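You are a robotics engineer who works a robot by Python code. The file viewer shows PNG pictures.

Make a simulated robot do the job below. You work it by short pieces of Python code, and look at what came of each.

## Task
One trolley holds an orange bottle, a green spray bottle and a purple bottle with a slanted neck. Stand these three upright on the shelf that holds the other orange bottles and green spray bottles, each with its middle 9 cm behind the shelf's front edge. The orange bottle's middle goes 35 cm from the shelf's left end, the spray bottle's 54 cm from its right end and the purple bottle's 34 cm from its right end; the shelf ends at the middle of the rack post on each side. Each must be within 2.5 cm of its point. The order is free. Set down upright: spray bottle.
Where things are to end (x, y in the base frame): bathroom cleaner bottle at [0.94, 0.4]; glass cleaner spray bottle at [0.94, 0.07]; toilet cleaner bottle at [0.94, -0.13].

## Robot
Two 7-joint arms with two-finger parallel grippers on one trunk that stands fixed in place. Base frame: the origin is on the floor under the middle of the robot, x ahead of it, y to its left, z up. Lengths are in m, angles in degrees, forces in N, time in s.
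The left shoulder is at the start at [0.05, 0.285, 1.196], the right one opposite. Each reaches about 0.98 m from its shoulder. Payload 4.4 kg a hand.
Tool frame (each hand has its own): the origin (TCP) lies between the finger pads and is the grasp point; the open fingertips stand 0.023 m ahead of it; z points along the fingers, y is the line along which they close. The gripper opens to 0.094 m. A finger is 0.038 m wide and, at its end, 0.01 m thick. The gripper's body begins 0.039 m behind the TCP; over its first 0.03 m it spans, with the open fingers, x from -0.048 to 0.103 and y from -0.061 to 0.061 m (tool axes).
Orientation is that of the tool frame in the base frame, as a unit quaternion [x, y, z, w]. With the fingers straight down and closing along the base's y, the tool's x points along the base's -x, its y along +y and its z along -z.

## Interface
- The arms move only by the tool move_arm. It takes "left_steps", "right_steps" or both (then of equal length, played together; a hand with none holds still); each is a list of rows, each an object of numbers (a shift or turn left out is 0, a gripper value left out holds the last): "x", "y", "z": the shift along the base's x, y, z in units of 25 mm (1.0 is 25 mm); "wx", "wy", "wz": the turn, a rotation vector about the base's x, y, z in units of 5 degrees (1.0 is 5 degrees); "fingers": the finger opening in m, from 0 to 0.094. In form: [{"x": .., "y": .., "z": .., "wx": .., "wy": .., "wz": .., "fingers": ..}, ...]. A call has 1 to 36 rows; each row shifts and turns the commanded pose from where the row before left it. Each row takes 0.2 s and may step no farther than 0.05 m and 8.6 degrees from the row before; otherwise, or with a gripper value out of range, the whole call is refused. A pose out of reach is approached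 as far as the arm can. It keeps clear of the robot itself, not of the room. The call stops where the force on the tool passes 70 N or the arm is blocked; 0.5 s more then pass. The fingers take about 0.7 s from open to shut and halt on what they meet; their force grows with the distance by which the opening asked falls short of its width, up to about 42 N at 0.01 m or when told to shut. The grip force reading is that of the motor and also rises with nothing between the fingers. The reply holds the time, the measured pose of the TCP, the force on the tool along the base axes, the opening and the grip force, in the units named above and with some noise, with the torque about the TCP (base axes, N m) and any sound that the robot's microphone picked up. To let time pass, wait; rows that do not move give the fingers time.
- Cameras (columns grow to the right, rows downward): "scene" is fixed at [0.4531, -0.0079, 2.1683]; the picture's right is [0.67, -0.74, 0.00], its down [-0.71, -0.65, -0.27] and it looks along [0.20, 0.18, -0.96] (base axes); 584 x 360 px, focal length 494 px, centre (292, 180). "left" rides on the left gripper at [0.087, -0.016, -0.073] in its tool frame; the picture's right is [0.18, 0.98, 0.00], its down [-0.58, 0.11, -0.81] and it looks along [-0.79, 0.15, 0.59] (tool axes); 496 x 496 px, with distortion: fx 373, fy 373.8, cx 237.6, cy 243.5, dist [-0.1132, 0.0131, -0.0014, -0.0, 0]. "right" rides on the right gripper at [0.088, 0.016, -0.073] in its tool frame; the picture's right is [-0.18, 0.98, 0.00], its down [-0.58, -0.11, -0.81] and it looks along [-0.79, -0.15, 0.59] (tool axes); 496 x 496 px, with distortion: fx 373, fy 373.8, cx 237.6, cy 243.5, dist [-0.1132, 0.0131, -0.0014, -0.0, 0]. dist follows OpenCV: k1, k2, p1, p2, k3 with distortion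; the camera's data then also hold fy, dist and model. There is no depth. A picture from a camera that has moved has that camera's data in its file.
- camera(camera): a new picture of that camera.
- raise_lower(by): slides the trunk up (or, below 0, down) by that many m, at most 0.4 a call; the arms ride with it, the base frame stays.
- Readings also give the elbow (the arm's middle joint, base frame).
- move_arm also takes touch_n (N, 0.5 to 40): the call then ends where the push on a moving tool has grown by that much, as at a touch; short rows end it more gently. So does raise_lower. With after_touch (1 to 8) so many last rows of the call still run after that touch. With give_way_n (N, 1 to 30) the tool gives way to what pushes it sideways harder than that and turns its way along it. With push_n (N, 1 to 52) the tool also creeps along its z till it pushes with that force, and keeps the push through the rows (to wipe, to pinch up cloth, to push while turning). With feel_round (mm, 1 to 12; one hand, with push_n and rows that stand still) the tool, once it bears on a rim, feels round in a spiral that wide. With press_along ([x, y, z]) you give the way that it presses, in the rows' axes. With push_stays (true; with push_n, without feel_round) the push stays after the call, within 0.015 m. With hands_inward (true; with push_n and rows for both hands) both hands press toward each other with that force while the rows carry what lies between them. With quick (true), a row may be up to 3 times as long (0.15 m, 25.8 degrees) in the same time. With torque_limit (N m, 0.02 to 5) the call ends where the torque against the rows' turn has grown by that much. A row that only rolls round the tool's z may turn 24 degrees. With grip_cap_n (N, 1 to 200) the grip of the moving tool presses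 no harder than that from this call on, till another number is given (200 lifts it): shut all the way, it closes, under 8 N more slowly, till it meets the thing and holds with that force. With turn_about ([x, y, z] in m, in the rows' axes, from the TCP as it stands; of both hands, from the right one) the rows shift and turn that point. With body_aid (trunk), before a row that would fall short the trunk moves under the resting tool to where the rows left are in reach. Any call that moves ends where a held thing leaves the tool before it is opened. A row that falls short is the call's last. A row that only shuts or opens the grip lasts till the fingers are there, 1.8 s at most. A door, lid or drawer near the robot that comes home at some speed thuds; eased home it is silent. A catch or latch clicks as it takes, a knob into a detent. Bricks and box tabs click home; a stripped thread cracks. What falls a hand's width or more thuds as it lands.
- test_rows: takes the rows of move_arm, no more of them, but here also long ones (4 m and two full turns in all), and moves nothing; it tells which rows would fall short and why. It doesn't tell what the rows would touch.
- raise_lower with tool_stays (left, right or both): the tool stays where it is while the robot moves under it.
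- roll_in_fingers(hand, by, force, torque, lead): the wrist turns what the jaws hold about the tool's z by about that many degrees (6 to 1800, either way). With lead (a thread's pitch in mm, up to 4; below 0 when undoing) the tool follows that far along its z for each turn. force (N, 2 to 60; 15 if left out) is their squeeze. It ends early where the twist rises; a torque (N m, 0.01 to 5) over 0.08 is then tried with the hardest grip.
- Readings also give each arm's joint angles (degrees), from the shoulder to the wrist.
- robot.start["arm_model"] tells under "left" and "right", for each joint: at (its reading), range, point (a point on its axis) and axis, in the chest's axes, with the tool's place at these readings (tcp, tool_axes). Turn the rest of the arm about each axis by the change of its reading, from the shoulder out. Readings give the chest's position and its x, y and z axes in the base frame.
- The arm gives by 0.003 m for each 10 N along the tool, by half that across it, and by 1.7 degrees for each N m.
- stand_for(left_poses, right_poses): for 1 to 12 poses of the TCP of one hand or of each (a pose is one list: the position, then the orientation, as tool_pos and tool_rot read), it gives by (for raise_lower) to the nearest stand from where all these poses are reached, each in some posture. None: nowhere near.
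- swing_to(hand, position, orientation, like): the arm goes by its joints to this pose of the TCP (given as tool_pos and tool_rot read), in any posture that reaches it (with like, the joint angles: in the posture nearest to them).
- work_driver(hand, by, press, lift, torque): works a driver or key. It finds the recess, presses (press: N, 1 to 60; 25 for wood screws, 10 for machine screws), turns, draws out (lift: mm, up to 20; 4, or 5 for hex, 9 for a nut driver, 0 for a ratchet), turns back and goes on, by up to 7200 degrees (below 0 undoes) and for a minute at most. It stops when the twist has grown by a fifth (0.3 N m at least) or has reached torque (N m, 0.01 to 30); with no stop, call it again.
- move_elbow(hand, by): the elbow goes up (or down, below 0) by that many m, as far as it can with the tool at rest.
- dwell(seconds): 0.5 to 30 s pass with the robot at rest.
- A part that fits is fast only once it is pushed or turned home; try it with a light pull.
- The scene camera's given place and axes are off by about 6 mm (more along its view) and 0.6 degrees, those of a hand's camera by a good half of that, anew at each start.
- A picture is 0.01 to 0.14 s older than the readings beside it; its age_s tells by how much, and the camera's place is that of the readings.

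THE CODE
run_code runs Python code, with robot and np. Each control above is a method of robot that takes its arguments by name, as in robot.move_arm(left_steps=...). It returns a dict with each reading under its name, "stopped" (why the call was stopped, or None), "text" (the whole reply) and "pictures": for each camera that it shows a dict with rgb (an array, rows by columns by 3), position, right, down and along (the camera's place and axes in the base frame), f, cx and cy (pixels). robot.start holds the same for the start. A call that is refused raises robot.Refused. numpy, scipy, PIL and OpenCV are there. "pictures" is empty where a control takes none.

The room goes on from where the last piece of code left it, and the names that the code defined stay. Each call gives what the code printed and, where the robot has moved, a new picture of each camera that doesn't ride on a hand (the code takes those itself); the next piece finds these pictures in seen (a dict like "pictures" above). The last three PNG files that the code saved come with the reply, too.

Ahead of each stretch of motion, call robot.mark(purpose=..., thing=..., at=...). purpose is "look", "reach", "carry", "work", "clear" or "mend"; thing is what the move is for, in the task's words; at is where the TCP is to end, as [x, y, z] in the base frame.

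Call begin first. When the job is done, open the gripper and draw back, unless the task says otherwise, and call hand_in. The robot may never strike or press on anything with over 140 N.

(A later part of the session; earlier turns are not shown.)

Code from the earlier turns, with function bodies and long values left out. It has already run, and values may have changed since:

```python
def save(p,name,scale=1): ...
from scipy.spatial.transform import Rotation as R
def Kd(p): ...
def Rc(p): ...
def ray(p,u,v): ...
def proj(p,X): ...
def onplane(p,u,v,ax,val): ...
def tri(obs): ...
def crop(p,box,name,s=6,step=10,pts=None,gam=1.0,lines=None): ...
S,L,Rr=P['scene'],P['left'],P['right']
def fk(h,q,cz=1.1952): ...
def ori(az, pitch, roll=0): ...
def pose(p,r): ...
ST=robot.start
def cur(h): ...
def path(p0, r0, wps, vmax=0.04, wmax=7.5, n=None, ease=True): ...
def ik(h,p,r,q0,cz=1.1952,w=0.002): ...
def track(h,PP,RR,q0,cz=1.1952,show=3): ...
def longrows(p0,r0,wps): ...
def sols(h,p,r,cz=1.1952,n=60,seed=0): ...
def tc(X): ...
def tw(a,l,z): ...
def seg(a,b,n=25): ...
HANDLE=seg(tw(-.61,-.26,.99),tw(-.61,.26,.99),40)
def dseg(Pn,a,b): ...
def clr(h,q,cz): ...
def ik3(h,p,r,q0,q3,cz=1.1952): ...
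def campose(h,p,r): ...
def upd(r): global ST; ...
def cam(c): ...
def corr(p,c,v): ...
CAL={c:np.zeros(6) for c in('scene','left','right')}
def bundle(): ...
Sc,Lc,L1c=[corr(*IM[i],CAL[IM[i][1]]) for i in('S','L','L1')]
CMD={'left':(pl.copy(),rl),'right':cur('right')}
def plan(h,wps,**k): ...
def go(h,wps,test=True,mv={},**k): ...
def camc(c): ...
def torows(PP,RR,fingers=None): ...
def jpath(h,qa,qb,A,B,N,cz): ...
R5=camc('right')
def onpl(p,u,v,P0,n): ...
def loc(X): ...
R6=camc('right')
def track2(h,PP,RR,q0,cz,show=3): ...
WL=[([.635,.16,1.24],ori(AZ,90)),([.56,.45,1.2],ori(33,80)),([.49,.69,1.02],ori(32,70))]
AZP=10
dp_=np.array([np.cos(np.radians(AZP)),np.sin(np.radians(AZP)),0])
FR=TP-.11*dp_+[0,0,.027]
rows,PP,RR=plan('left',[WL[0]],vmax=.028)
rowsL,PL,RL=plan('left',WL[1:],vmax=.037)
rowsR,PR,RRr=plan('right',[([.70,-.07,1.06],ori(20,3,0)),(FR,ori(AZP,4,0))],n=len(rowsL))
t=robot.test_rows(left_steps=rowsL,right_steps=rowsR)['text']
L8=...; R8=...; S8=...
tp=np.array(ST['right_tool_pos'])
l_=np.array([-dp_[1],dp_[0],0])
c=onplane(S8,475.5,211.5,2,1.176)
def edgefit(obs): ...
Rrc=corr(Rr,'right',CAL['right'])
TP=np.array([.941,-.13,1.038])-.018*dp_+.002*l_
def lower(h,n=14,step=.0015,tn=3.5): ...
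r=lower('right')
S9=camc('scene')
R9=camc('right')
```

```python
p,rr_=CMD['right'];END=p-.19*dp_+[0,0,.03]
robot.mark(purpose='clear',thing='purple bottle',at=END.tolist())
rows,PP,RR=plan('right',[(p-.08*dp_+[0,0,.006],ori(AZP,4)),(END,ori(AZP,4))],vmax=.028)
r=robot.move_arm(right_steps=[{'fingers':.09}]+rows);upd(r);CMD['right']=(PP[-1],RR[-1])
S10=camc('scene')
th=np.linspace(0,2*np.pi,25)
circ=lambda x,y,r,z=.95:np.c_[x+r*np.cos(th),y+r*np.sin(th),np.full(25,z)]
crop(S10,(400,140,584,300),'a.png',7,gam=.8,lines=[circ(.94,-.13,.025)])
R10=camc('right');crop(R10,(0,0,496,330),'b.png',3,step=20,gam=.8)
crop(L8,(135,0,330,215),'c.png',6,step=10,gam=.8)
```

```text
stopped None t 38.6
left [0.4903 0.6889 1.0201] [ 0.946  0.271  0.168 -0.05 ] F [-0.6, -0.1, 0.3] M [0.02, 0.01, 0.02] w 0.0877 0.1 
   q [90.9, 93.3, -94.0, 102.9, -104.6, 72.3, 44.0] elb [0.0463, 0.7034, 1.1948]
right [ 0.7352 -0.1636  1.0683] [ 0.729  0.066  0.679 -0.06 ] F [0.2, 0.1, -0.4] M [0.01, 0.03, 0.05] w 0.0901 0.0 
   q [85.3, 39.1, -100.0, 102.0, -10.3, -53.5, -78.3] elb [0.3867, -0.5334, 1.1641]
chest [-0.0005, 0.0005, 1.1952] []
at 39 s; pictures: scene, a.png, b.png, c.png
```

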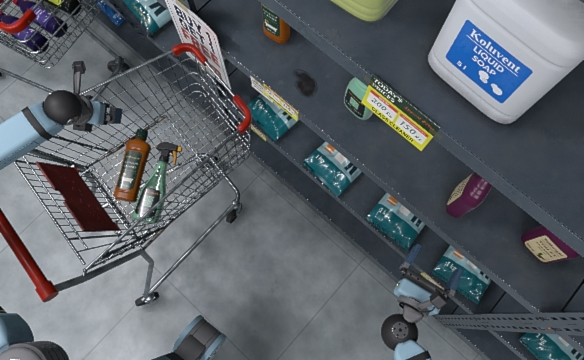

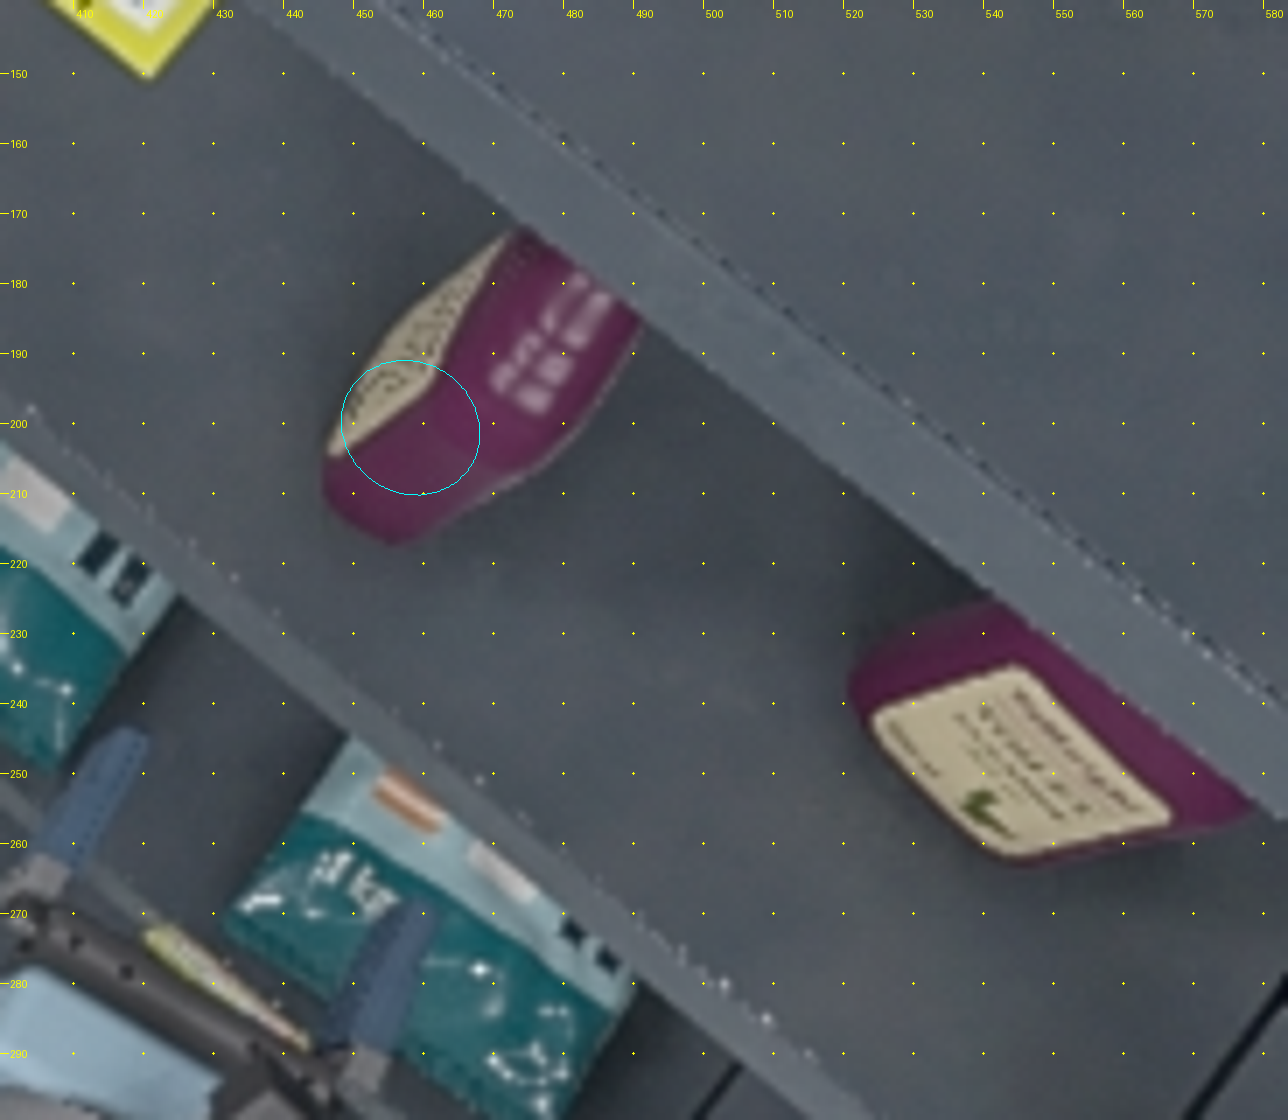

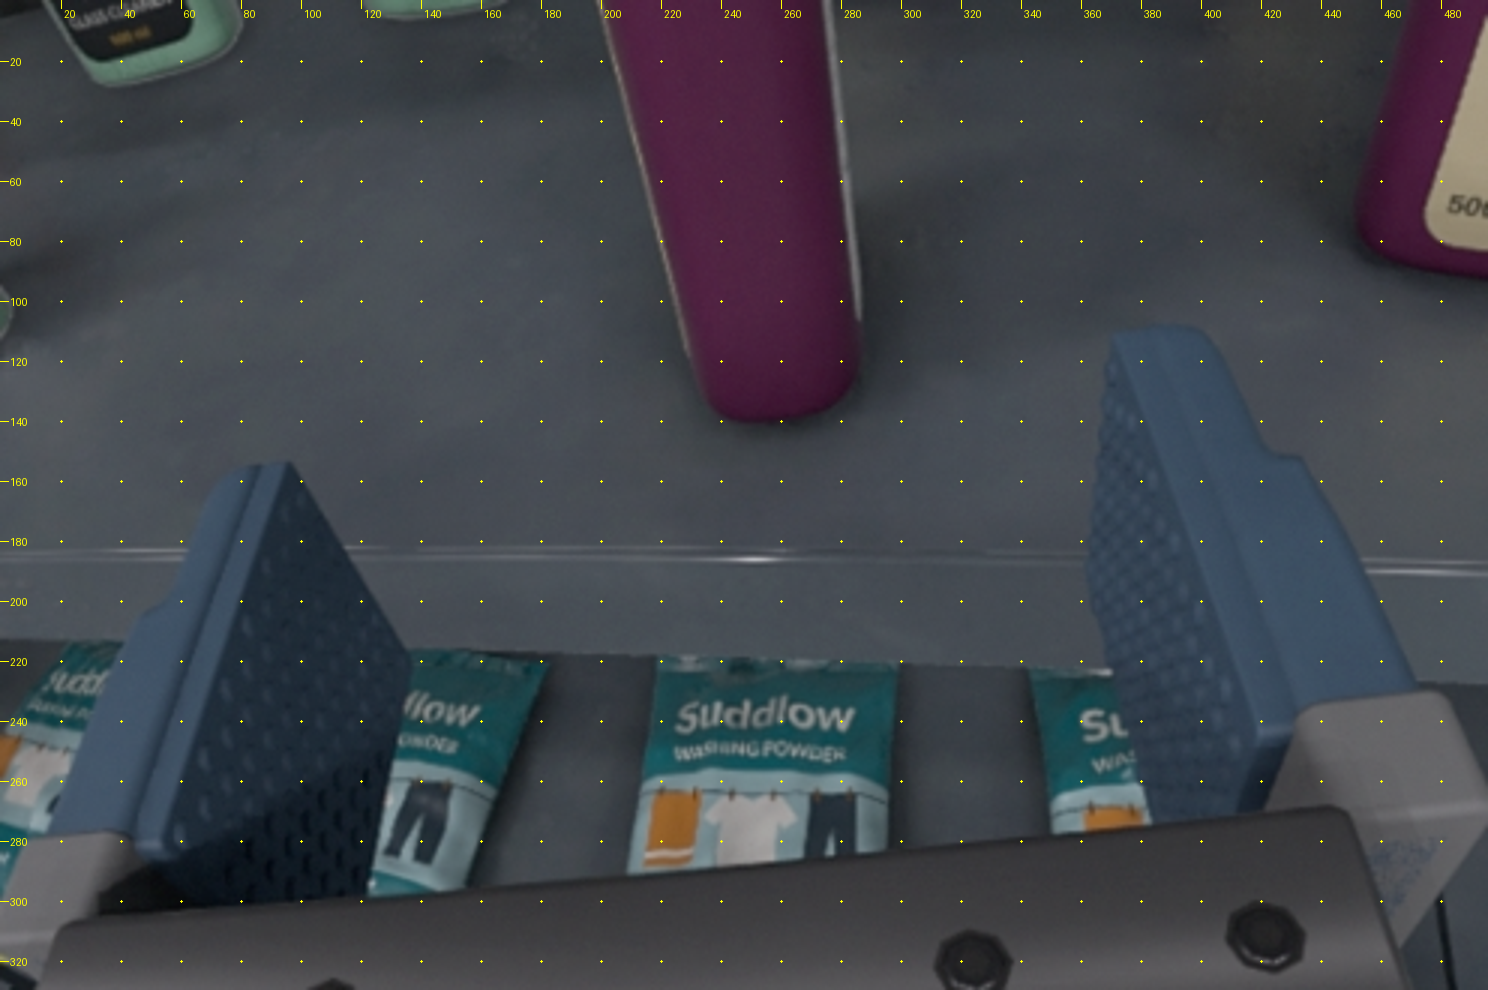

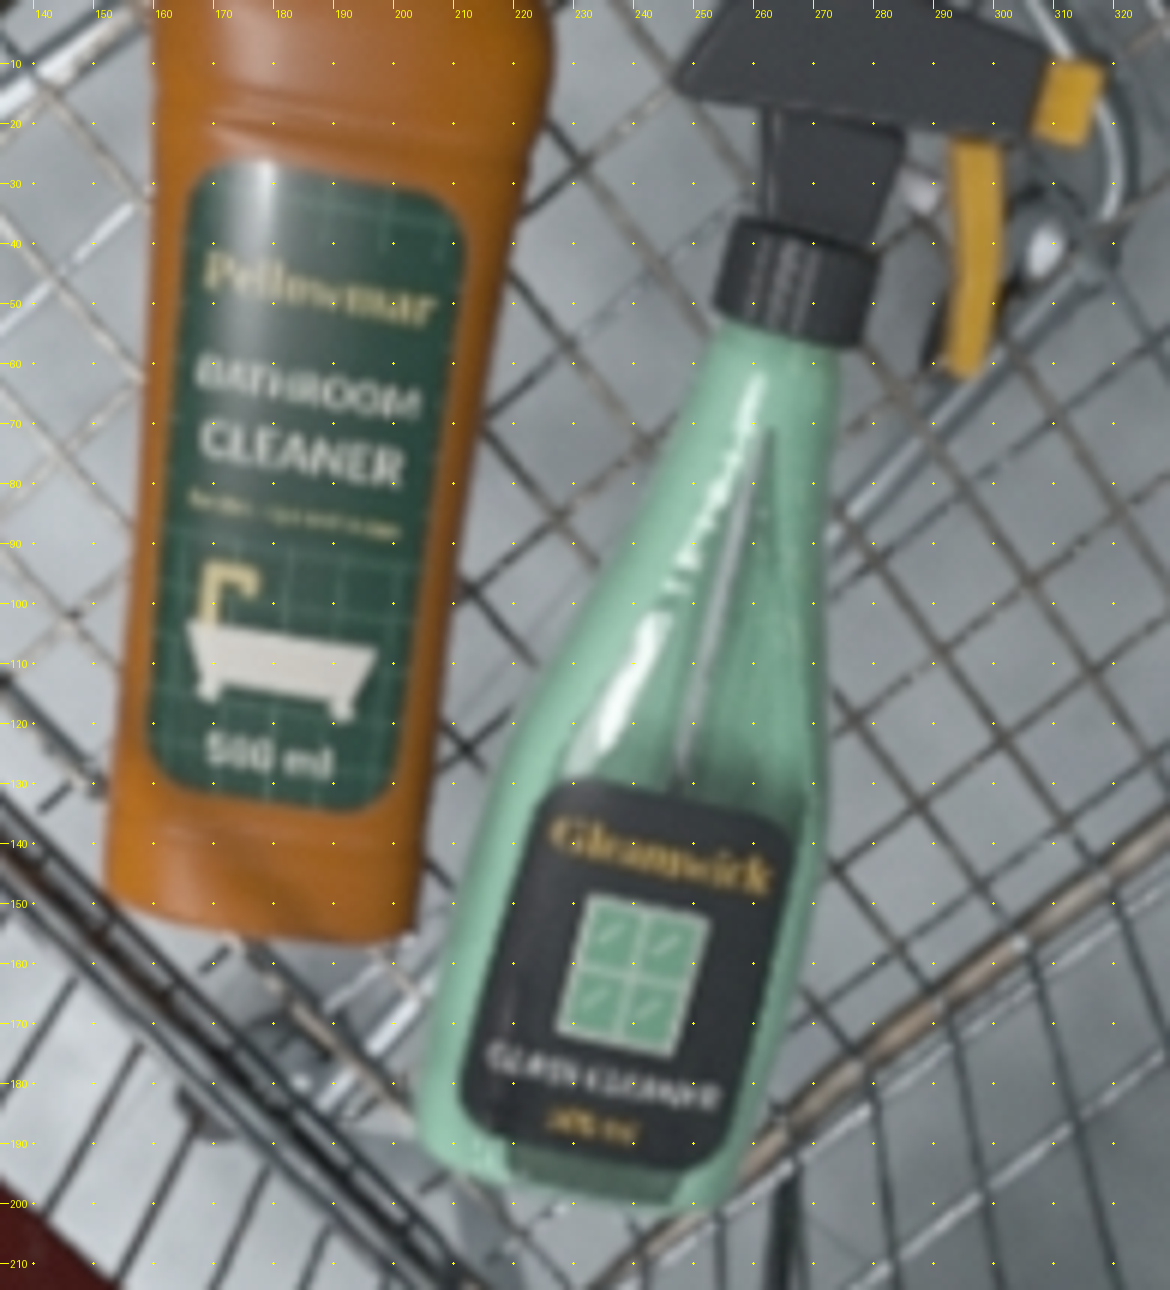

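```python
n_=onplane(R10,256,140,2,.952);print('purple near edge',n_,'centre',n_+.042*dp_)
print(edgefit([(R8,40,256),(R8,480,277),(R6,310,81),(R6,480,126),(R5,300,23),(R5,430,43.5),(Rrc,260,228),(Lc,200,218.5),(R10,250,186),(R10,20,186),(R10,480,190)]))
for k,o in {'tubR':[(L1c,161.5,245.5),(L8,197,107.5),(Sc,132.5,178.5)],'tubL':[(L1c,138,259.5),(L8,165.5,103.5)],'P':[(L1c,105,221),(L8,170.5,44.5)],'r':[(L1c,129,205.5),(L8,205,51)],
 'win':[(L1c,225.5,254),(L8,239.7,162),(Sc,148,201)],'winTR':[(L1c,227.5,239.5),(L8,252.5,152)],'winBL':[(L1c,223.5,269),(L8,227,171.5)],'ynoz':[(L1c,176,114),(L8,312.5,16.5),(Sc,179,148.5)],'trig':[(L1c,196.5,152),(L8,295,62),(Sc,174,164)],'collar':[(L1c,169,161),(L8,267,46.5)],'tail':[(L1c,134,156),(L8,247.5,14.5)]}.items(): print(k,*tri(o))
def slope(x): return .598+(x-.42)*.045
def onsl(p,u,v,dz=0):
    z=.6
    for i in range(3): X_=onplane(p,u,v,2,z);z=slope(X_[0])+dz
    return X_
OL=np.array([onsl(L8,*q) for q in[(160,30),(158.5,70),(156,100),(152.5,135)]]);OR=np.array([onsl(L8,*q) for q in[(222,30),(215,70),(209.5,100),(205.5,135)]])
print(OL,OR)
GL=np.array([onsl(L8,*q) for q in[(253.5,56),(242.5,80),(233,100),(221,120),(213,140),(207.5,160),(203.5,183)]]);GR=np.array([onsl(L8,*q) for q in[(274.5,59),(273,80),(271.5,100),(272,120),(272,140),(268,160),(261,187)]])
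print(GL,GR)
print('bases',onsl(L8,178,155,-.015),onsl(L8,231,199,-.015))
```

```text
purple near edge [ 0.8995 -0.1294  0.952 ] centre [ 0.9408 -0.1221  0.952 ]
(array([0.8574, 0.943 ]), array([-0.    ,  0.0008,  0.0003, -0.0014,  0.0032,  0.001 , -0.0059,
       -0.0006,  0.0008,  0.001 ,  0.0011]))
tubR [0.4244 0.667  0.6214] [0.0011, 0.0011, 0.0005]
tubL [0.4027 0.7018 0.6176] [0.0007, 0.0007]
P [0.464  0.7398 0.6235] [0.0003, 0.0003]
r [0.4854 0.7039 0.6292] [0.0002, 0.0002]
win [0.4059 0.5754 0.6226] [0.0006, 0.0003, 0.0003]
winTR [0.4291 0.5727 0.6268] [0.0004, 0.0004]
winBL [0.3841 0.58   0.6255] [0.0005, 0.0005]
ynoz [0.6001 0.6327 0.613 ] [0.0011, 0.0016, 0.002]
trig [0.55   0.6087 0.6064] [0.0007, 0.0006, 0.0004]
collar [0.5392 0.6477 0.6046] [0.0001, 0.0001]
tail [0.5492 0.6922 0.6195] [0.0, 0.0]
[[0.4655 0.7602 0.6   ]
 [0.4257 0.7331 0.5983]
 [0.3922 0.7128 0.5967]
 [0.3491 0.6879 0.5948]] [[0.5158 0.7025 0.6023]
 [0.4737 0.6779 0.6004]
 [0.4394 0.6583 0.5989]
 [0.3982 0.6312 0.597 ]]
[[0.5195 0.6524 0.6025]
 [0.4882 0.6427 0.6011]
 [0.4604 0.6346 0.5998]
 [0.4289 0.6288 0.5984]
 [0.3995 0.6185 0.5971]
 [0.3709 0.6049 0.5958]
 [0.338  0.5856 0.5943]] [[0.5351 0.6299 0.6032]
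 [0.5151 0.6128 0.6023]
 [0.4951 0.5958 0.6014]
 [0.4761 0.5758 0.6005]
 [0.4555 0.5552 0.5996]
 [0.4298 0.5379 0.5984]
 [0.391  0.5147 0.5967]]
bases [0.3434 0.6397 0.5796] [0.3395 0.5299 0.5794]
at 39 s; pictures: none, as the robot has not moved
```

```python
AO=31.5;do=np.array([np.cos(np.radians(AO)),np.sin(np.radians(AO)),0]);lo_=np.array([-do[1],do[0],0]);BO=np.array([.351,.6457,0])
oc=lambda X_:np.array([(X_-BO)@do,(X_-BO)@lo_,X_[2]])
print(np.array([oc(x) for x in GL]),np.array([oc(x) for x in OL]),np.array([oc(x) for x in OR]))
GO=BO+.118*do+[0,0,.606]
W=[(GO+[.012,0,.24],ori(AO,78)),(GO+[0,0,.085],ori(AO,88))]
rows,PP,RR=plan('left',W+[(GO,ori(AO,88))],vmax=.035);track2('left',PP,RR,ST['left_joint angles'],1.195,2)
robot.mark(purpose='reach',thing='orange bottle',at=GO.tolist())
go('left',W,vmax=.035)
print(clr('left',ST['left_joint angles'],ST['chest position'][2]))
L11=camc('left');crop(L11,(0,0,496,330),'a.png',3,step=20,gam=.8)
```

```text
[[ 0.1472 -0.0823  0.6025]
 [ 0.1154 -0.0742  0.6011]
 [ 0.0875 -0.0666  0.5998]
 [ 0.0576 -0.0551  0.5984]
 [ 0.0272 -0.0486  0.5971]
 [-0.0044 -0.0452  0.5958]
 [-0.0425 -0.0445  0.5943]] [[0.1575 0.0378 0.6   ]
 [0.1094 0.0355 0.5983]
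 [0.0702 0.0357 0.5967]
 [0.0204 0.037  0.5948]] [[ 0.1702 -0.0377  0.6023]
 [ 0.1215 -0.0367  0.6004]
 [ 0.082  -0.0354  0.5989]
 [ 0.0327 -0.037   0.597 ]]
0 [0.49 0.69 1.02] [  91.   93.  -94.  103. -104.   72.   44.] 0.0 [0.05 0.71 1.19] [0.198 0.217]
2 [0.48 0.7  0.97] [  88.   93.  -98.  101. -104.   67.   43.] 0.0 [0.05 0.71 1.19] [0.181 0.179]
4 [0.47 0.71 0.9 ] [  83.   91. -103.   97. -103.   60.   42.] 0.0 [0.06 0.71 1.19] [0.157 0.145]
6 [0.46 0.71 0.83] [  78.   88. -107.   92. -100.   53.   41.] 0.0 [0.08 0.7  1.18] [0.135 0.142]
8 [0.46 0.71 0.76] [  73.   82. -111.   86.  -95.   47.   39.] 0.0 [0.12 0.7  1.17] [0.12  0.149]
10 [0.45 0.71 0.69] [  66.   75. -112.   76.  -86.   43.   33.] 0.0 [0.16 0.69 1.14] [0.112 0.147]
12 [0.45 0.71 0.62] [  59.   68. -112.   66.  -80.   37.   28.] 0.0 [0.2  0.67 1.1 ] [0.104 0.136]
13 [0.45 0.71 0.61] [  56.   66. -112.   64.  -78.   35.   27.] 0.0 [0.2  0.66 1.08] [0.102 0.131]
stopped None t 41.8
left [0.4521 0.706  0.6916] [ 0.962  0.272  0.018 -0.005] F [-0.6, -0.1, 0.0] M [0.03, 0.0, -0.02] w 0.0877 0.0 
   q [66.5, 74.7, -112.8, 76.0, -86.1, 42.5, 33.0] elb [0.1682, 0.6839, 1.1345]
right [ 0.7357 -0.1631  1.0683] [ 0.729  0.066  0.679 -0.06 ] F [0.2, 0.5, 0.0] M [-0.04, 0.01, -0.01] w 0.0901 0.1 
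   q [85.2, 39.0, -99.9, 101.8, -10.4, -53.5, -78.2] elb [0.3859, -0.5365, 1.1642]
chest [0.0006, 0.0008, 1.1964] []
[np.float64(0.114), np.float64(0.147)]
at 42 s; pictures: scene, a.png
```

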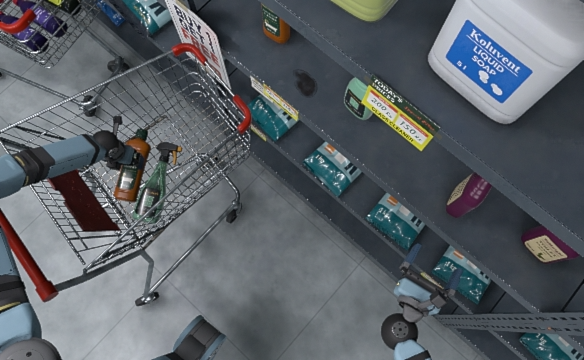

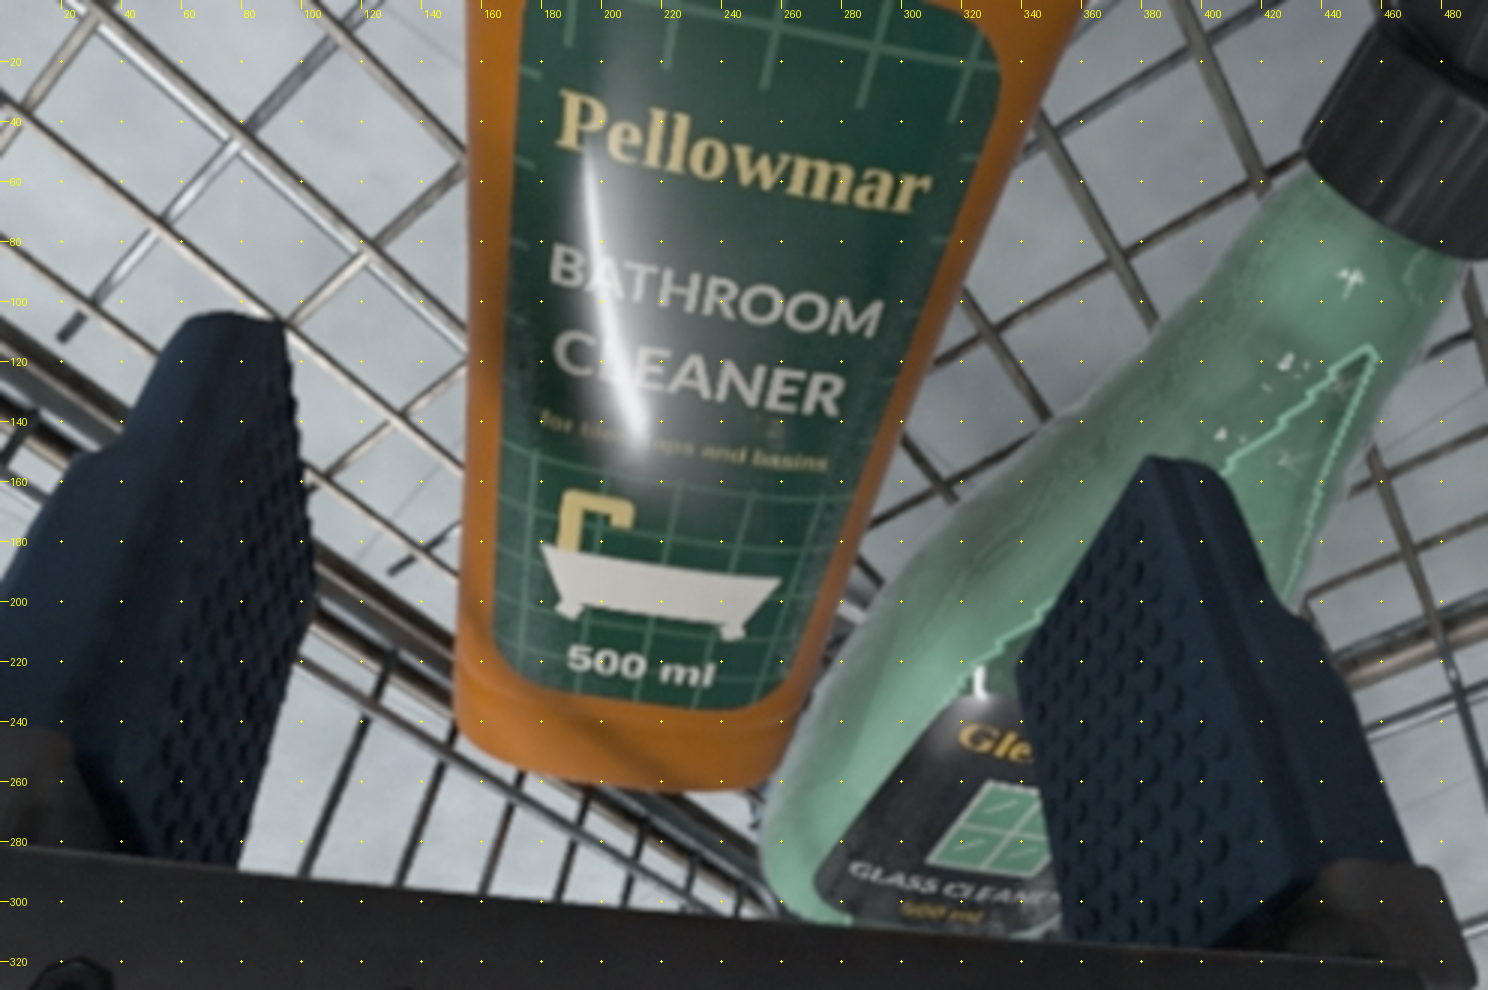

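```python
for k,o in {'tubR':[(L1c,161.5,245.5),(L8,197,107.5),(L11,260,192.5)],'tubL':[(L1c,138,259.5),(L8,165.5,103.5),(L11,179.5,180.5)],'P':[(L1c,105,221),(L8,170.5,44.5),(L11,191,40)],'r':[(L1c,129,205.5),(L8,205,51),(L11,304,64)],
 'winBL':[(L1c,223.5,269),(L8,227,171.5),(L11,308,287)],'winTL':[(L1c,211,249),(L8,233,148.5),(L11,330,260)]}.items():
    x,e=tri(o);print(k,x,oc(x),e)
print([oc(onsl(L11,*q,.003)).round(4) for q in[(155,20),(155.5,80),(154.5,140),(152,200)]])
print([oc(onsl(L11,*q,.003)).round(4) for q in[(351,20),(322,80),(298,140),(278,200)]])
print('base top edge',oc(onsl(L11,210,262,.021)))
print('green',[oc(onsl(L11,*q,.003)).round(4) for q in[(400,93),(360,133),(330,158),(300,183)]])
S11=camc('scene');crop(S11,(0,100,180,340),'a.png',5,gam=.8,lines=[HANDLE[[0,-1]]],pts=[ST['left_elbow']])
```

```text
tubR [0.4259 0.6669 0.628 ] [ 0.0749 -0.021   0.628 ] [0.0015, 0.0017, 0.0008]
tubL [0.4051 0.7014 0.6272] [0.0752 0.0192 0.6272] [0.0019, 0.0009, 0.0011]
P [0.4647 0.7389 0.6308] [0.1456 0.0201 0.6308] [0.0015, 0.0007, 0.0013]
r [0.4855 0.7037 0.6328] [ 0.1449 -0.0209  0.6328] [0.0006, 0.0007, 0.0008]
winBL [0.3856 0.5807 0.63  ] [-0.0045 -0.0734  0.63  ] [0.0007, 0.0008, 0.0003]
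winTL [0.4168 0.5973 0.6318] [ 0.0309 -0.0757  0.6318] [0.001, 0.0006, 0.0007]
[array([0.1384, 0.0373, 0.6023]), array([0.1109, 0.0363, 0.6013]), array([0.0757, 0.0361, 0.6   ]), array([0.028 , 0.037 , 0.5981])]
[array([ 0.1543, -0.0415,  0.6048]), array([ 0.1261, -0.039 ,  0.6036]), array([ 0.0909, -0.0386,  0.6023]), array([ 0.0444, -0.0406,  0.6006])]
base top edge [-0.0073 -0.0053  0.6157]
green [array([ 0.1283, -0.0776,  0.6046]), array([ 0.1023, -0.0687,  0.6034]), array([ 0.083 , -0.0596,  0.6025]), array([ 0.0612, -0.0494,  0.6014])]
at 42 s; pictures: a.png
```

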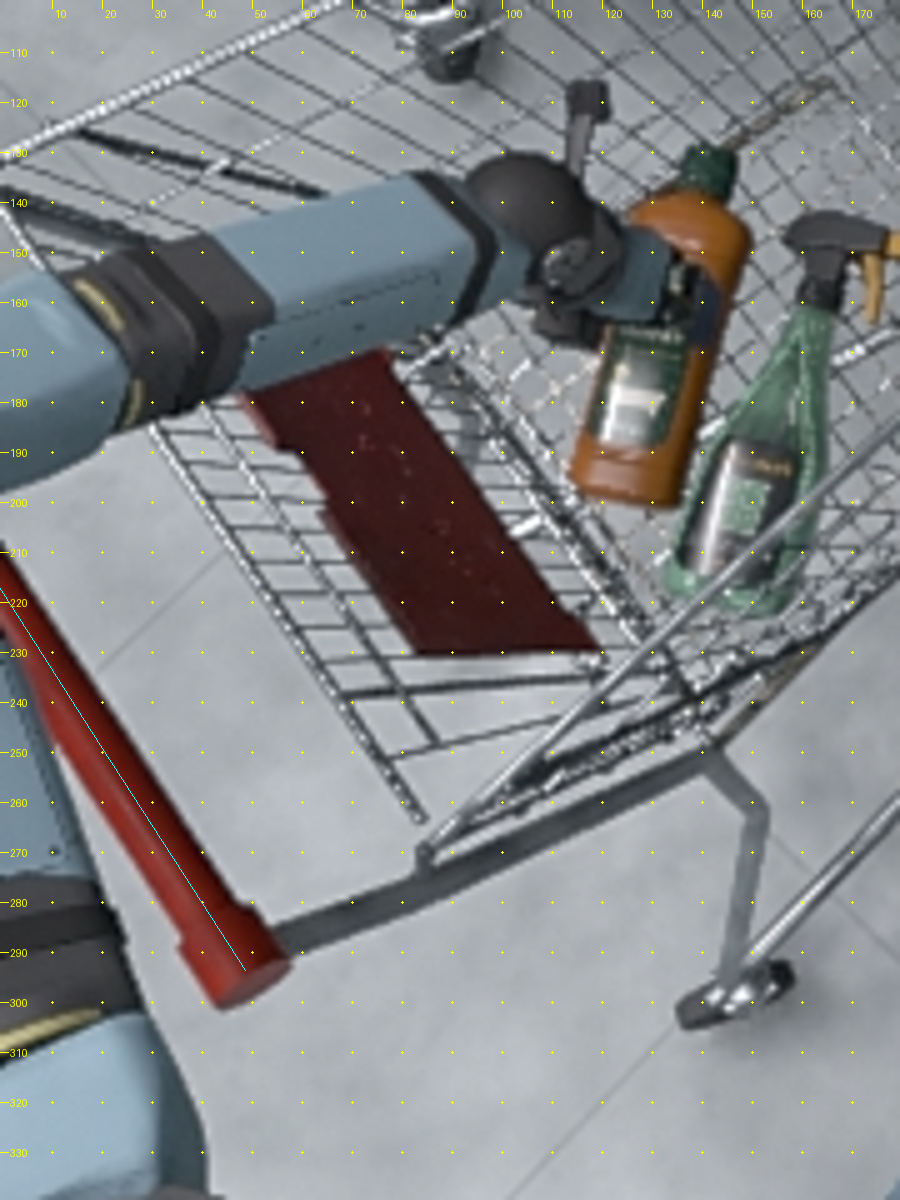

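```python
GO=BO+.116*do-.001*lo_+[0,0,.613]
robot.mark(purpose='reach',thing='orange bottle',at=GO.tolist())
r=go('left',[(GO,ori(AO,88))],vmax=.018)
if r['stopped'] is None and np.linalg.norm(r['left_contact_force'])<6:
    upd(robot.move_arm(left_steps=[{'fingers':0.0}]))
print(clr('left',ST['left_joint angles'],ST['chest position'][2]))
L12=camc('left');crop(L12,(0,0,496,330),'a.png',3,step=20,gam=.8)
```

```text
stopped None t 43.4
left [0.4502 0.7048 0.6135] [ 0.962  0.272  0.018 -0.005] F [0.0, -0.7, -0.2] M [0.0, -0.01, -0.01] w 0.0877 0.0 
   q [57.1, 66.6, -111.9, 65.3, -79.7, 35.5, 28.3] elb [0.1978, 0.6615, 1.0892]
right [ 0.7355 -0.1631  1.0685] [ 0.728  0.066  0.679 -0.06 ] F [-0.4, 0.4, 0.3] M [-0.02, 0.01, 0.03] w 0.0901 0.0 
   q [85.2, 39.1, -99.9, 101.9, -10.4, -53.5, -78.2] elb [0.3859, -0.5365, 1.1642]
chest [0.0006, 0.0009, 1.1964] []
stopped None t 44.4
left [0.4504 0.7048 0.6135] [ 0.962  0.272  0.018 -0.005] F [0.0, 0.9, -0.3] M [-0.03, 0.02, 0.0] w 0.0739 42.1 
   q [57.2, 66.5, -111.9, 65.3, -79.6, 35.5, 28.3] elb [0.1978, 0.6615, 1.0892]
right [ 0.7355 -0.1631  1.0684] [ 0.728  0.066  0.679 -0.06 ] F [-0.7, 0.6, 0.0] M [-0.02, 0.03, 0.04] w 0.0901 0.2 
   q [85.2, 39.0, -99.9, 101.9, -10.4, -53.5, -78.2] elb [0.3859, -0.5365, 1.1642]
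chest [0.0006, 0.0009, 1.1964] []
[np.float64(0.103), np.float64(0.133)]
at 44 s; pictures: scene, a.png
```

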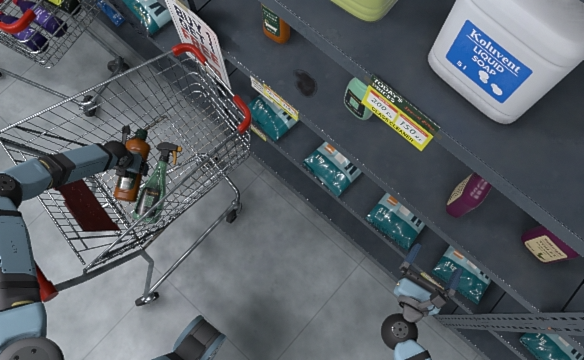

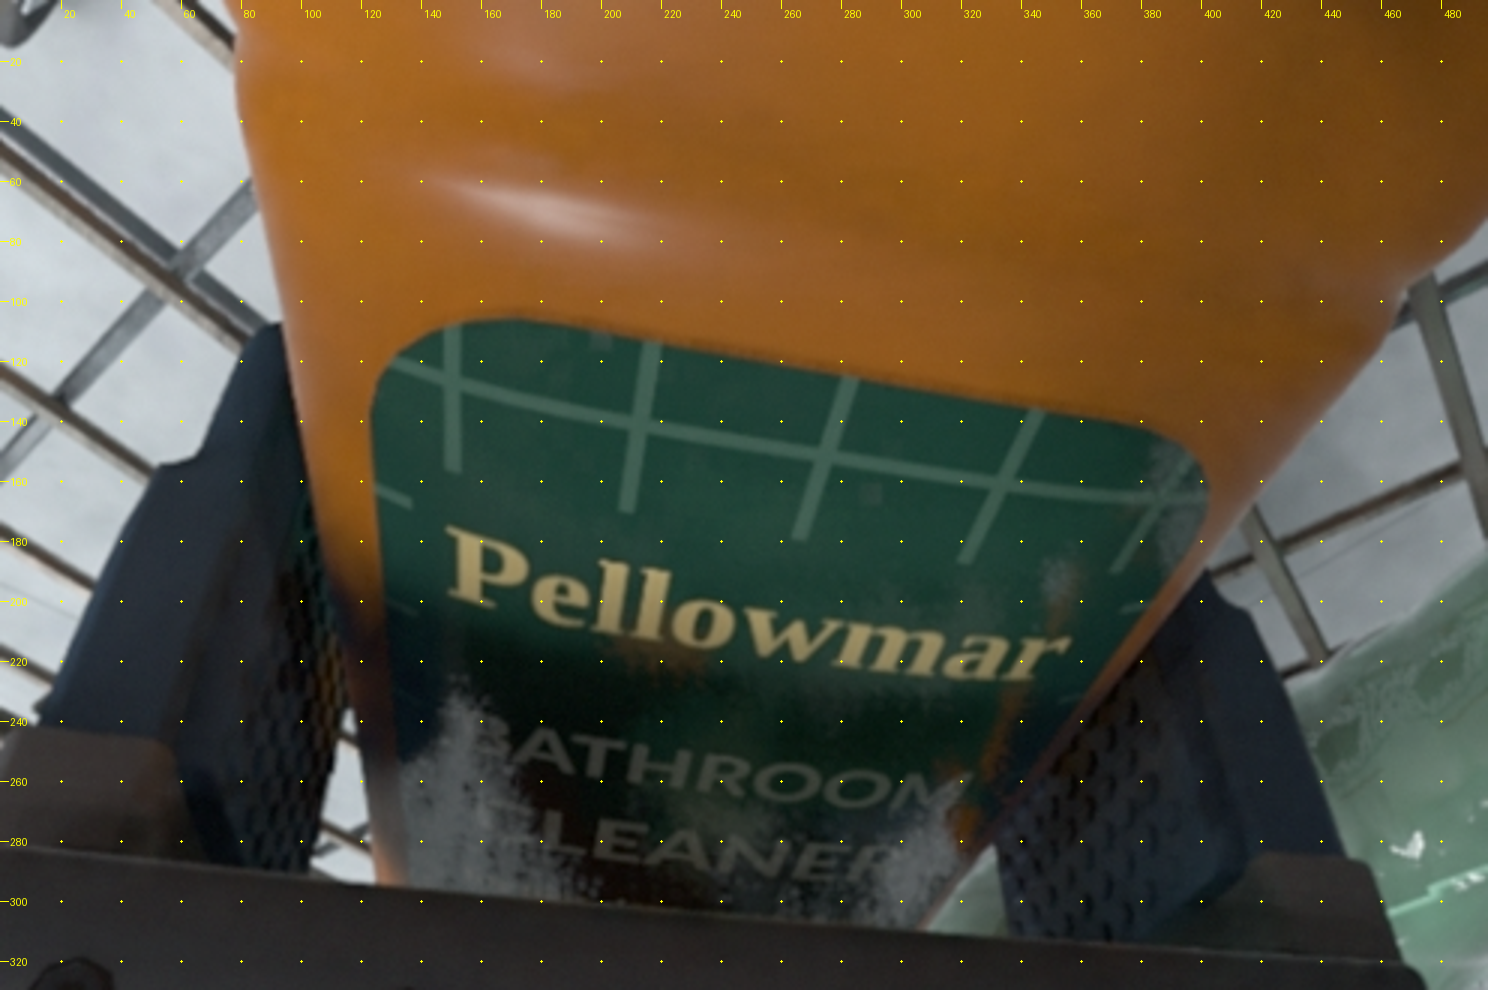

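```python
for azf in(0,-12,-25):
    d=np.array([np.cos(np.radians(azf)),np.sin(np.radians(azf)),0]);T=np.array([.935,.40,1.07])
    W=[(GO+[.01,0,.17],ori(AO,85)),([.52,.66,.96],ori(5,55)),([.64,.52,1.07],ori(-25,20)),(T-.14*d+[0,0,.03],ori(azf,0)),(T,ori(azf,0))]
    rows,PP,RR=plan('left',W,vmax=.035);print(azf,len(rows));track2('left',PP,RR,ST['left_joint angles'],1.196,2)
```

```text
0 28
0 [0.45 0.71 0.61] [  57.   66. -112.   65.  -79.   36.   28.] 0.0 [0.2  0.66 1.09] [0.103 0.133]
2 [0.45 0.71 0.67] [  63.   73. -112.   74.  -86.   40.   33.] 0.0 [0.17 0.68 1.12] [0.108 0.149]
4 [0.46 0.71 0.73] [  69.   79. -110.   82.  -91.   46.   36.] 0.0 [0.14 0.69 1.15] [0.118 0.149]
6 [0.46 0.7  0.8 ] [  74.   85. -107.   89.  -96.   51.   36.] 0.0 [0.1  0.7  1.17] [0.13  0.146]
8 [0.48 0.69 0.87] [  78.   90. -103.   97. -102.   49.   32.] 0.0 [0.07 0.71 1.19] [0.145 0.148]
10 [0.5  0.67 0.93] [  82.   93.  -99.  102. -105.   45.   26.] 0.0 [0.05 0.71 1.19] [0.162 0.176]
12 [0.53 0.65 0.98] [  84.   94.  -97.  105. -104.   38.   19.] 0.0 [0.04 0.71 1.19] [0.175 0.214]
14 [0.57 0.6  1.02] [ 86.  92. -96. 106. -99.  29.  11.] 0.0 [0.06 0.71 1.19] [0.184 0.216]
16 [0.61 0.55 1.05] [ 86.  87. -95. 105. -89.  19.  -2.] 0.0 [0.09 0.7  1.19] [0.19  0.211]
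18 [0.65 0.51 1.07] [ 84.  81. -94. 103. -90.   9.  -3.] 0.001 [0.14 0.7  1.19] [0.192 0.205]
20 [0.7  0.45 1.09] [  54.   69.  -57.  103. -151.   21.   49.] 0.0 [0.19 0.67 1.11] [0.127 0.164]
22 [0.76 0.41 1.1 ] [  38.   45.  -27.   98. -163.   33.   35.] 0.001 [0.25 0.57 0.97] [0.088 0.085]
24 [0.82 0.4  1.1 ] [  38.   10.    4.   87. -163.   36.   -8.] 0.001 [0.32 0.36 0.88] [0.152 0.106]
26 [0.88 0.4  1.09] [  45.   10.    2.   72. -161.   28.  -11.] 0.0 [0.36 0.36 0.92] [0.17  0.118]
28 [0.94 0.4  1.07] [  52.   11.   -2.   56. -157.   19.  -14.] 0.0 [0.39 0.37 0.96] [0.186 0.14 ]
-12 27
0 [0.45 0.71 0.61] [  57.   66. -112.   65.  -79.   36.   28.] 0.0 [0.2  0.66 1.09] [0.103 0.133]
2 [0.45 0.71 0.67] [  63.   73. -112.   74.  -86.   40.   33.] 0.0 [0.17 0.68 1.12] [0.108 0.15 ]
4 [0.46 0.71 0.74] [  70.   79. -110.   82.  -91.   47.   36.] 0.0 [0.14 0.69 1.16] [0.118 0.149]
6 [0.46 0.7  0.81] [  75.   85. -106.   89.  -96.   51.   36.] 0.0 [0.1  0.7  1.18] [0.131 0.146]
8 [0.48 0.69 0.87] [  79.   91. -102.   97. -102.   48.   31.] 0.0 [0.06 0.71 1.19] [0.146 0.15 ]
10 [0.51 0.67 0.94] [  82.   93.  -99.  103. -106.   45.   26.] 0.0 [0.05 0.71 1.19] [0.164 0.18 ]
12 [0.54 0.64 0.99] [  84.   94.  -97.  105. -104.   37.   18.] 0.0 [0.04 0.71 1.19] [0.176 0.218]
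14 [0.57 0.6  1.03] [ 86.  91. -96. 106. -98.  28.  10.] 0.0 [0.06 0.71 1.19] [0.185 0.215]
16 [0.62 0.54 1.06] [ 86.  86. -95. 105. -87.  17.  -5.] 0.0 [0.1  0.7  1.19] [0.19 0.21]
18 [0.66 0.5  1.08] [ 82.  79. -91. 101. -92.   8.  -2.] 0.001 [0.15 0.69 1.18] [0.189 0.202]
20 [0.72 0.46 1.09] [  56.   68.  -57.   97. -137.   14.   35.] 0.001 [0.2  0.67 1.11] [0.128 0.162]
22 [0.79 0.43 1.1 ] [  49.   53.  -42.   89. -155.   17.   39.] 0.0 [0.26 0.61 1.03] [0.118 0.124]
24 [0.85 0.41 1.09] [  55.   44.  -46.   76. -156.   13.   37.] 0.0 [0.31 0.57 1.03] [0.143 0.137]
26 [0.92 0.4  1.08] [  64.   36.  -56.   59. -152.    5.   35.] 0.0 [0.37 0.52 1.06] [0.174 0.17 ]
27 [0.94 0.4  1.07] [  67.   34.  -60.   53. -151.    2.   36.] 0.0 [0.38 0.51 1.07] [0.184 0.181]
-25 27
0 [0.45 0.71 0.61] [  57.   66. -112.   65.  -79.   36.   28.] 0.0 [0.2  0.66 1.09] [0.103 0.133]
2 [0.45 0.71 0.67] [  63.   73. -112.   74.  -86.   40.   33.] 0.0 [0.17 0.68 1.12] [0.108 0.15 ]
4 [0.46 0.71 0.74] [  69.   79. -110.   82.  -91.   47.   36.] 0.0 [0.14 0.69 1.16] [0.118 0.149]
6 [0.46 0.7  0.8 ] [  75.   85. -106.   89.  -96.   51.   36.] 0.0 [0.1  0.7  1.18] [0.131 0.146]
8 [0.48 0.69 0.87] [  79.   91. -103.   97. -102.   49.   31.] 0.0 [0.06 0.71 1.19] [0.146 0.149]
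10 [0.51 0.67 0.94] [  82.   93.  -99.  102. -106.   45.   26.] 0.0 [0.05 0.71 1.19] [0.164 0.179]
12 [0.54 0.64 0.98] [  84.   94.  -97.  105. -104.   37.   18.] 0.0 [0.04 0.71 1.19] [0.176 0.218]
14 [0.57 0.59 1.03] [ 86.  91. -96. 107. -99.  28.  11.] 0.0 [0.06 0.71 1.19] [0.184 0.216]
16 [0.61 0.54 1.06] [ 86.  86. -95. 105. -89.  18.  -2.] 0.0 [0.1  0.7  1.19] [0.19 0.21]
18 [0.66 0.51 1.08] [ 80.  79. -88. 100. -68.  10. -26.] 0.0 [0.14 0.69 1.18] [0.187 0.201]
20 [0.73 0.49 1.09] [ 69.  70. -73.  91. -59.   7. -39.] 0.0 [0.2  0.67 1.14] [0.162 0.181]
22 [0.8  0.46 1.1 ] [ 58.  57. -54.  80. -54.  10. -54.] 0.0 [0.26 0.63 1.08] [0.143 0.149]
24 [0.86 0.44 1.09] [ 60.  46. -51.  67. -54.  14. -61.] 0.0 [0.32 0.58 1.06] [0.156 0.15 ]
26 [0.92 0.41 1.08] [ 63.  34. -45.  51. -53.  19. -71.] 0.0 [0.37 0.51 1.04] [0.174 0.17 ]
27 [0.94 0.4  1.07] [ 64.  30. -43.  46. -53.  21. -75.] 0.0 [0.39 0.48 1.05] [0.181 0.178]
at 44 s; pictures: none, as the robot has not moved
```

```python
def fore(h,q,cz=1.196):
    p=fk(h,q,cz)[2];a=p[5]-p[4];a/=np.linalg.norm(a);return np.degrees([np.arctan2(a[1],a[0]),-np.arcsin(a[2])]).round(0)
def sim(h,PP,RR,q0,cz=1.196):
    q=np.array(q0,float);Q=[]
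    for i in range(len(PP)):
        if i:
            q,e=ik(h,(PP[i]+PP[i-1])/2,R.concatenate([RR[i-1],RR[i]]).mean(),q,cz,0.02)
        q,e=ik(h,PP[i],RR[i],q,cz,0.02);Q.append(q)
    return np.array(Q)
T=np.array([.935,.40,1.07])
for pm,azm in[(8,-32),(3,-32),(13,-32),(8,-25)]:
    W=[(GO+[.01,0,.17],ori(AO,85)),([.51,.66,.96],ori(0,52)),([.63,.52,1.08],ori(azm,pm)),([.79,.41,1.10],ori(0,2)),(T,ori(0,0))]
    rows,PP,RR=plan('left',W,vmax=.035);Q=sim('left',PP,RR,ST['left_joint angles']);print(pm,azm,len(rows),'min clr after lift',np.min([clr('left',q,1.196) for q in Q[12:]],0),'max step',np.abs(np.diff(Q,axis=0)).max(0).round(0))
    for i in range(14,len(Q),2): print('   ',Q[i].round(0),fore('left',Q[i]))
```

```text
8 -32 29 min clr after lift [0.134 0.149] max step [ 9.  6. 11. 10. 31. 10. 33.]
    [ 86.  95. -98. 106. -88.  24.  -2.] [-11.  12.]
    [  89.   92. -100.  106.  -64.   15.  -28.] [-14.  11.]
    [ 80.  86. -92. 102.  -7.  13. -88.] [-16.  11.]
    [  63.   79.  -72.  102.   11.    1. -108.] [-23.   7.]
    [  58.   67.  -62.  101.    3.  -19. -105.] [-31.  -0.]
    [  59.   55.  -59.   93.   -4.  -33. -104.] [-33.  -6.]
    [  62.   46.  -59.   80.   -7.  -29. -105.] [-28.  -6.]
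    [  65.   36.  -58.   62.  -13.  -20. -103.] [-19.  -4.]
3 -32 30 min clr after lift [0.064 0.083] max step [30. 11. 36. 10. 40. 14. 41.]
    [ 85.  96. -99. 106. -91.  24.   1.] [-11.  13.]
    [  89.   94. -101.  106.  -68.   14.  -24.] [-13.  12.]
    [  90.   89. -103.  104.   -1.   11.  -93.] [-15.  13.]
    [  76.   82.  -89.  101.   39.   13. -135.] [-19.  12.]
    [  34.   65.  -33.  102.   38.  -13. -147.] [-25.  -8.]
    [  37.   46.  -25.   97.   18.  -29. -144.] [-25. -21.]
    [  43.   35.  -25.   87.    7.  -32. -144.] [-20. -24.]
    [  50.   29.  -28.   72.    6.  -24. -146.] [-14. -19.]
    [  56.   24.  -29.   56.    4.  -16. -147.] [ -9. -13.]
13 -32 29 min clr after lift [0.166 0.203] max step [11.  6. 12. 10. 24. 11. 26.]
    [ 86.  95. -98. 106. -90.  27.  -1.] [-11.  12.]
    [ 88.  92. -98. 105. -70.  19. -22.] [-14.  10.]
    [ 81.  86. -91. 102. -29.  14. -66.] [-17.  10.]
    [ 89.  78. -99. 102. -23.  -1. -70.] [-24.  10.]
    [  93.   68. -105.  100.  -16.  -21.  -72.] [-33.  12.]
    [  91.   57. -104.   93.  -14.  -36.  -71.] [-36.  13.]
    [  89.   49. -102.   80.  -17.  -33.  -68.] [-31.  13.]
    [ 84.  39. -98.  62. -25. -26. -61.] [-23.  12.]
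8 -25 29 min clr after lift [0.16  0.182] max step [30.  5. 31. 10. 47.  9. 50.]
    [ 85.  96. -98. 107. -96.  24.   7.] [-12.  12.]
    [ 86.  92. -98. 108. -87.  13.  -4.] [-16.  11.]
    [ 56.  86. -67. 105. -24.   5. -71.] [-19.   9.]
    [ 69.  78. -78. 104. -15.  -8. -81.] [-26.   8.]
    [ 74.  68. -82. 101.  -9. -24. -86.] [-33.   6.]
    [ 75.  57. -82.  93. -10. -35. -86.] [-35.   4.]
    [ 75.  49. -81.  80. -13. -30. -85.] [-30.   4.]
    [ 74.  39. -77.  62. -21. -22. -81.] [-22.   4.]
at 44 s; pictures: none, as the robot has not moved
```

```python
robot.mark(purpose='carry',thing='orange bottle',at=[.935,.40,1.07])
W=[(GO+[.002,-.003,.10],ori(AO,88)),(GO+[.015,-.015,.22],ori(25,78)),([.53,.645,.98],ori(-5,48)),([.63,.52,1.08],ori(-32,14))]
go('left',W,vmax=.033)
print(clr('left',ST['left_joint angles'],ST['chest position'][2]),fore('left',ST['left_joint angles']))
L13=camc('left');crop(L13,(0,0,496,330),'a.png',3,step=20,gam=.8)
S13=camc('scene');crop(S13,(110,20,290,170),'b.png',7,gam=.8)
```

```text
stopped None t 49.6
left [0.6293 0.52   1.0809] [ 0.757 -0.217  0.592  0.171] F [0.4, -0.4, -5.6] M [0.06, 0.09, -0.03] w 0.0739 42.0 
   q [76.5, 83.9, -86.6, 100.8, -21.2, 15.3, -75.1] elb [0.1123, 0.7006, 1.1899]
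right [ 0.7368 -0.1634  1.0684] [ 0.728  0.066  0.679 -0.06 ] F [0.3, 0.3, 0.3] M [0.02, 0.03, 0.0] w 0.0901 0.1 
   q [84.5, 38.9, -100.0, 101.6, -11.2, -53.5, -77.8] elb [0.387, -0.5343, 1.1671]
chest [0.0001, 0.0006, 1.203] []
[np.float64(0.19), np.float64(0.212)] [-17.  10.]
at 50 s; pictures: scene, a.png, b.png
```

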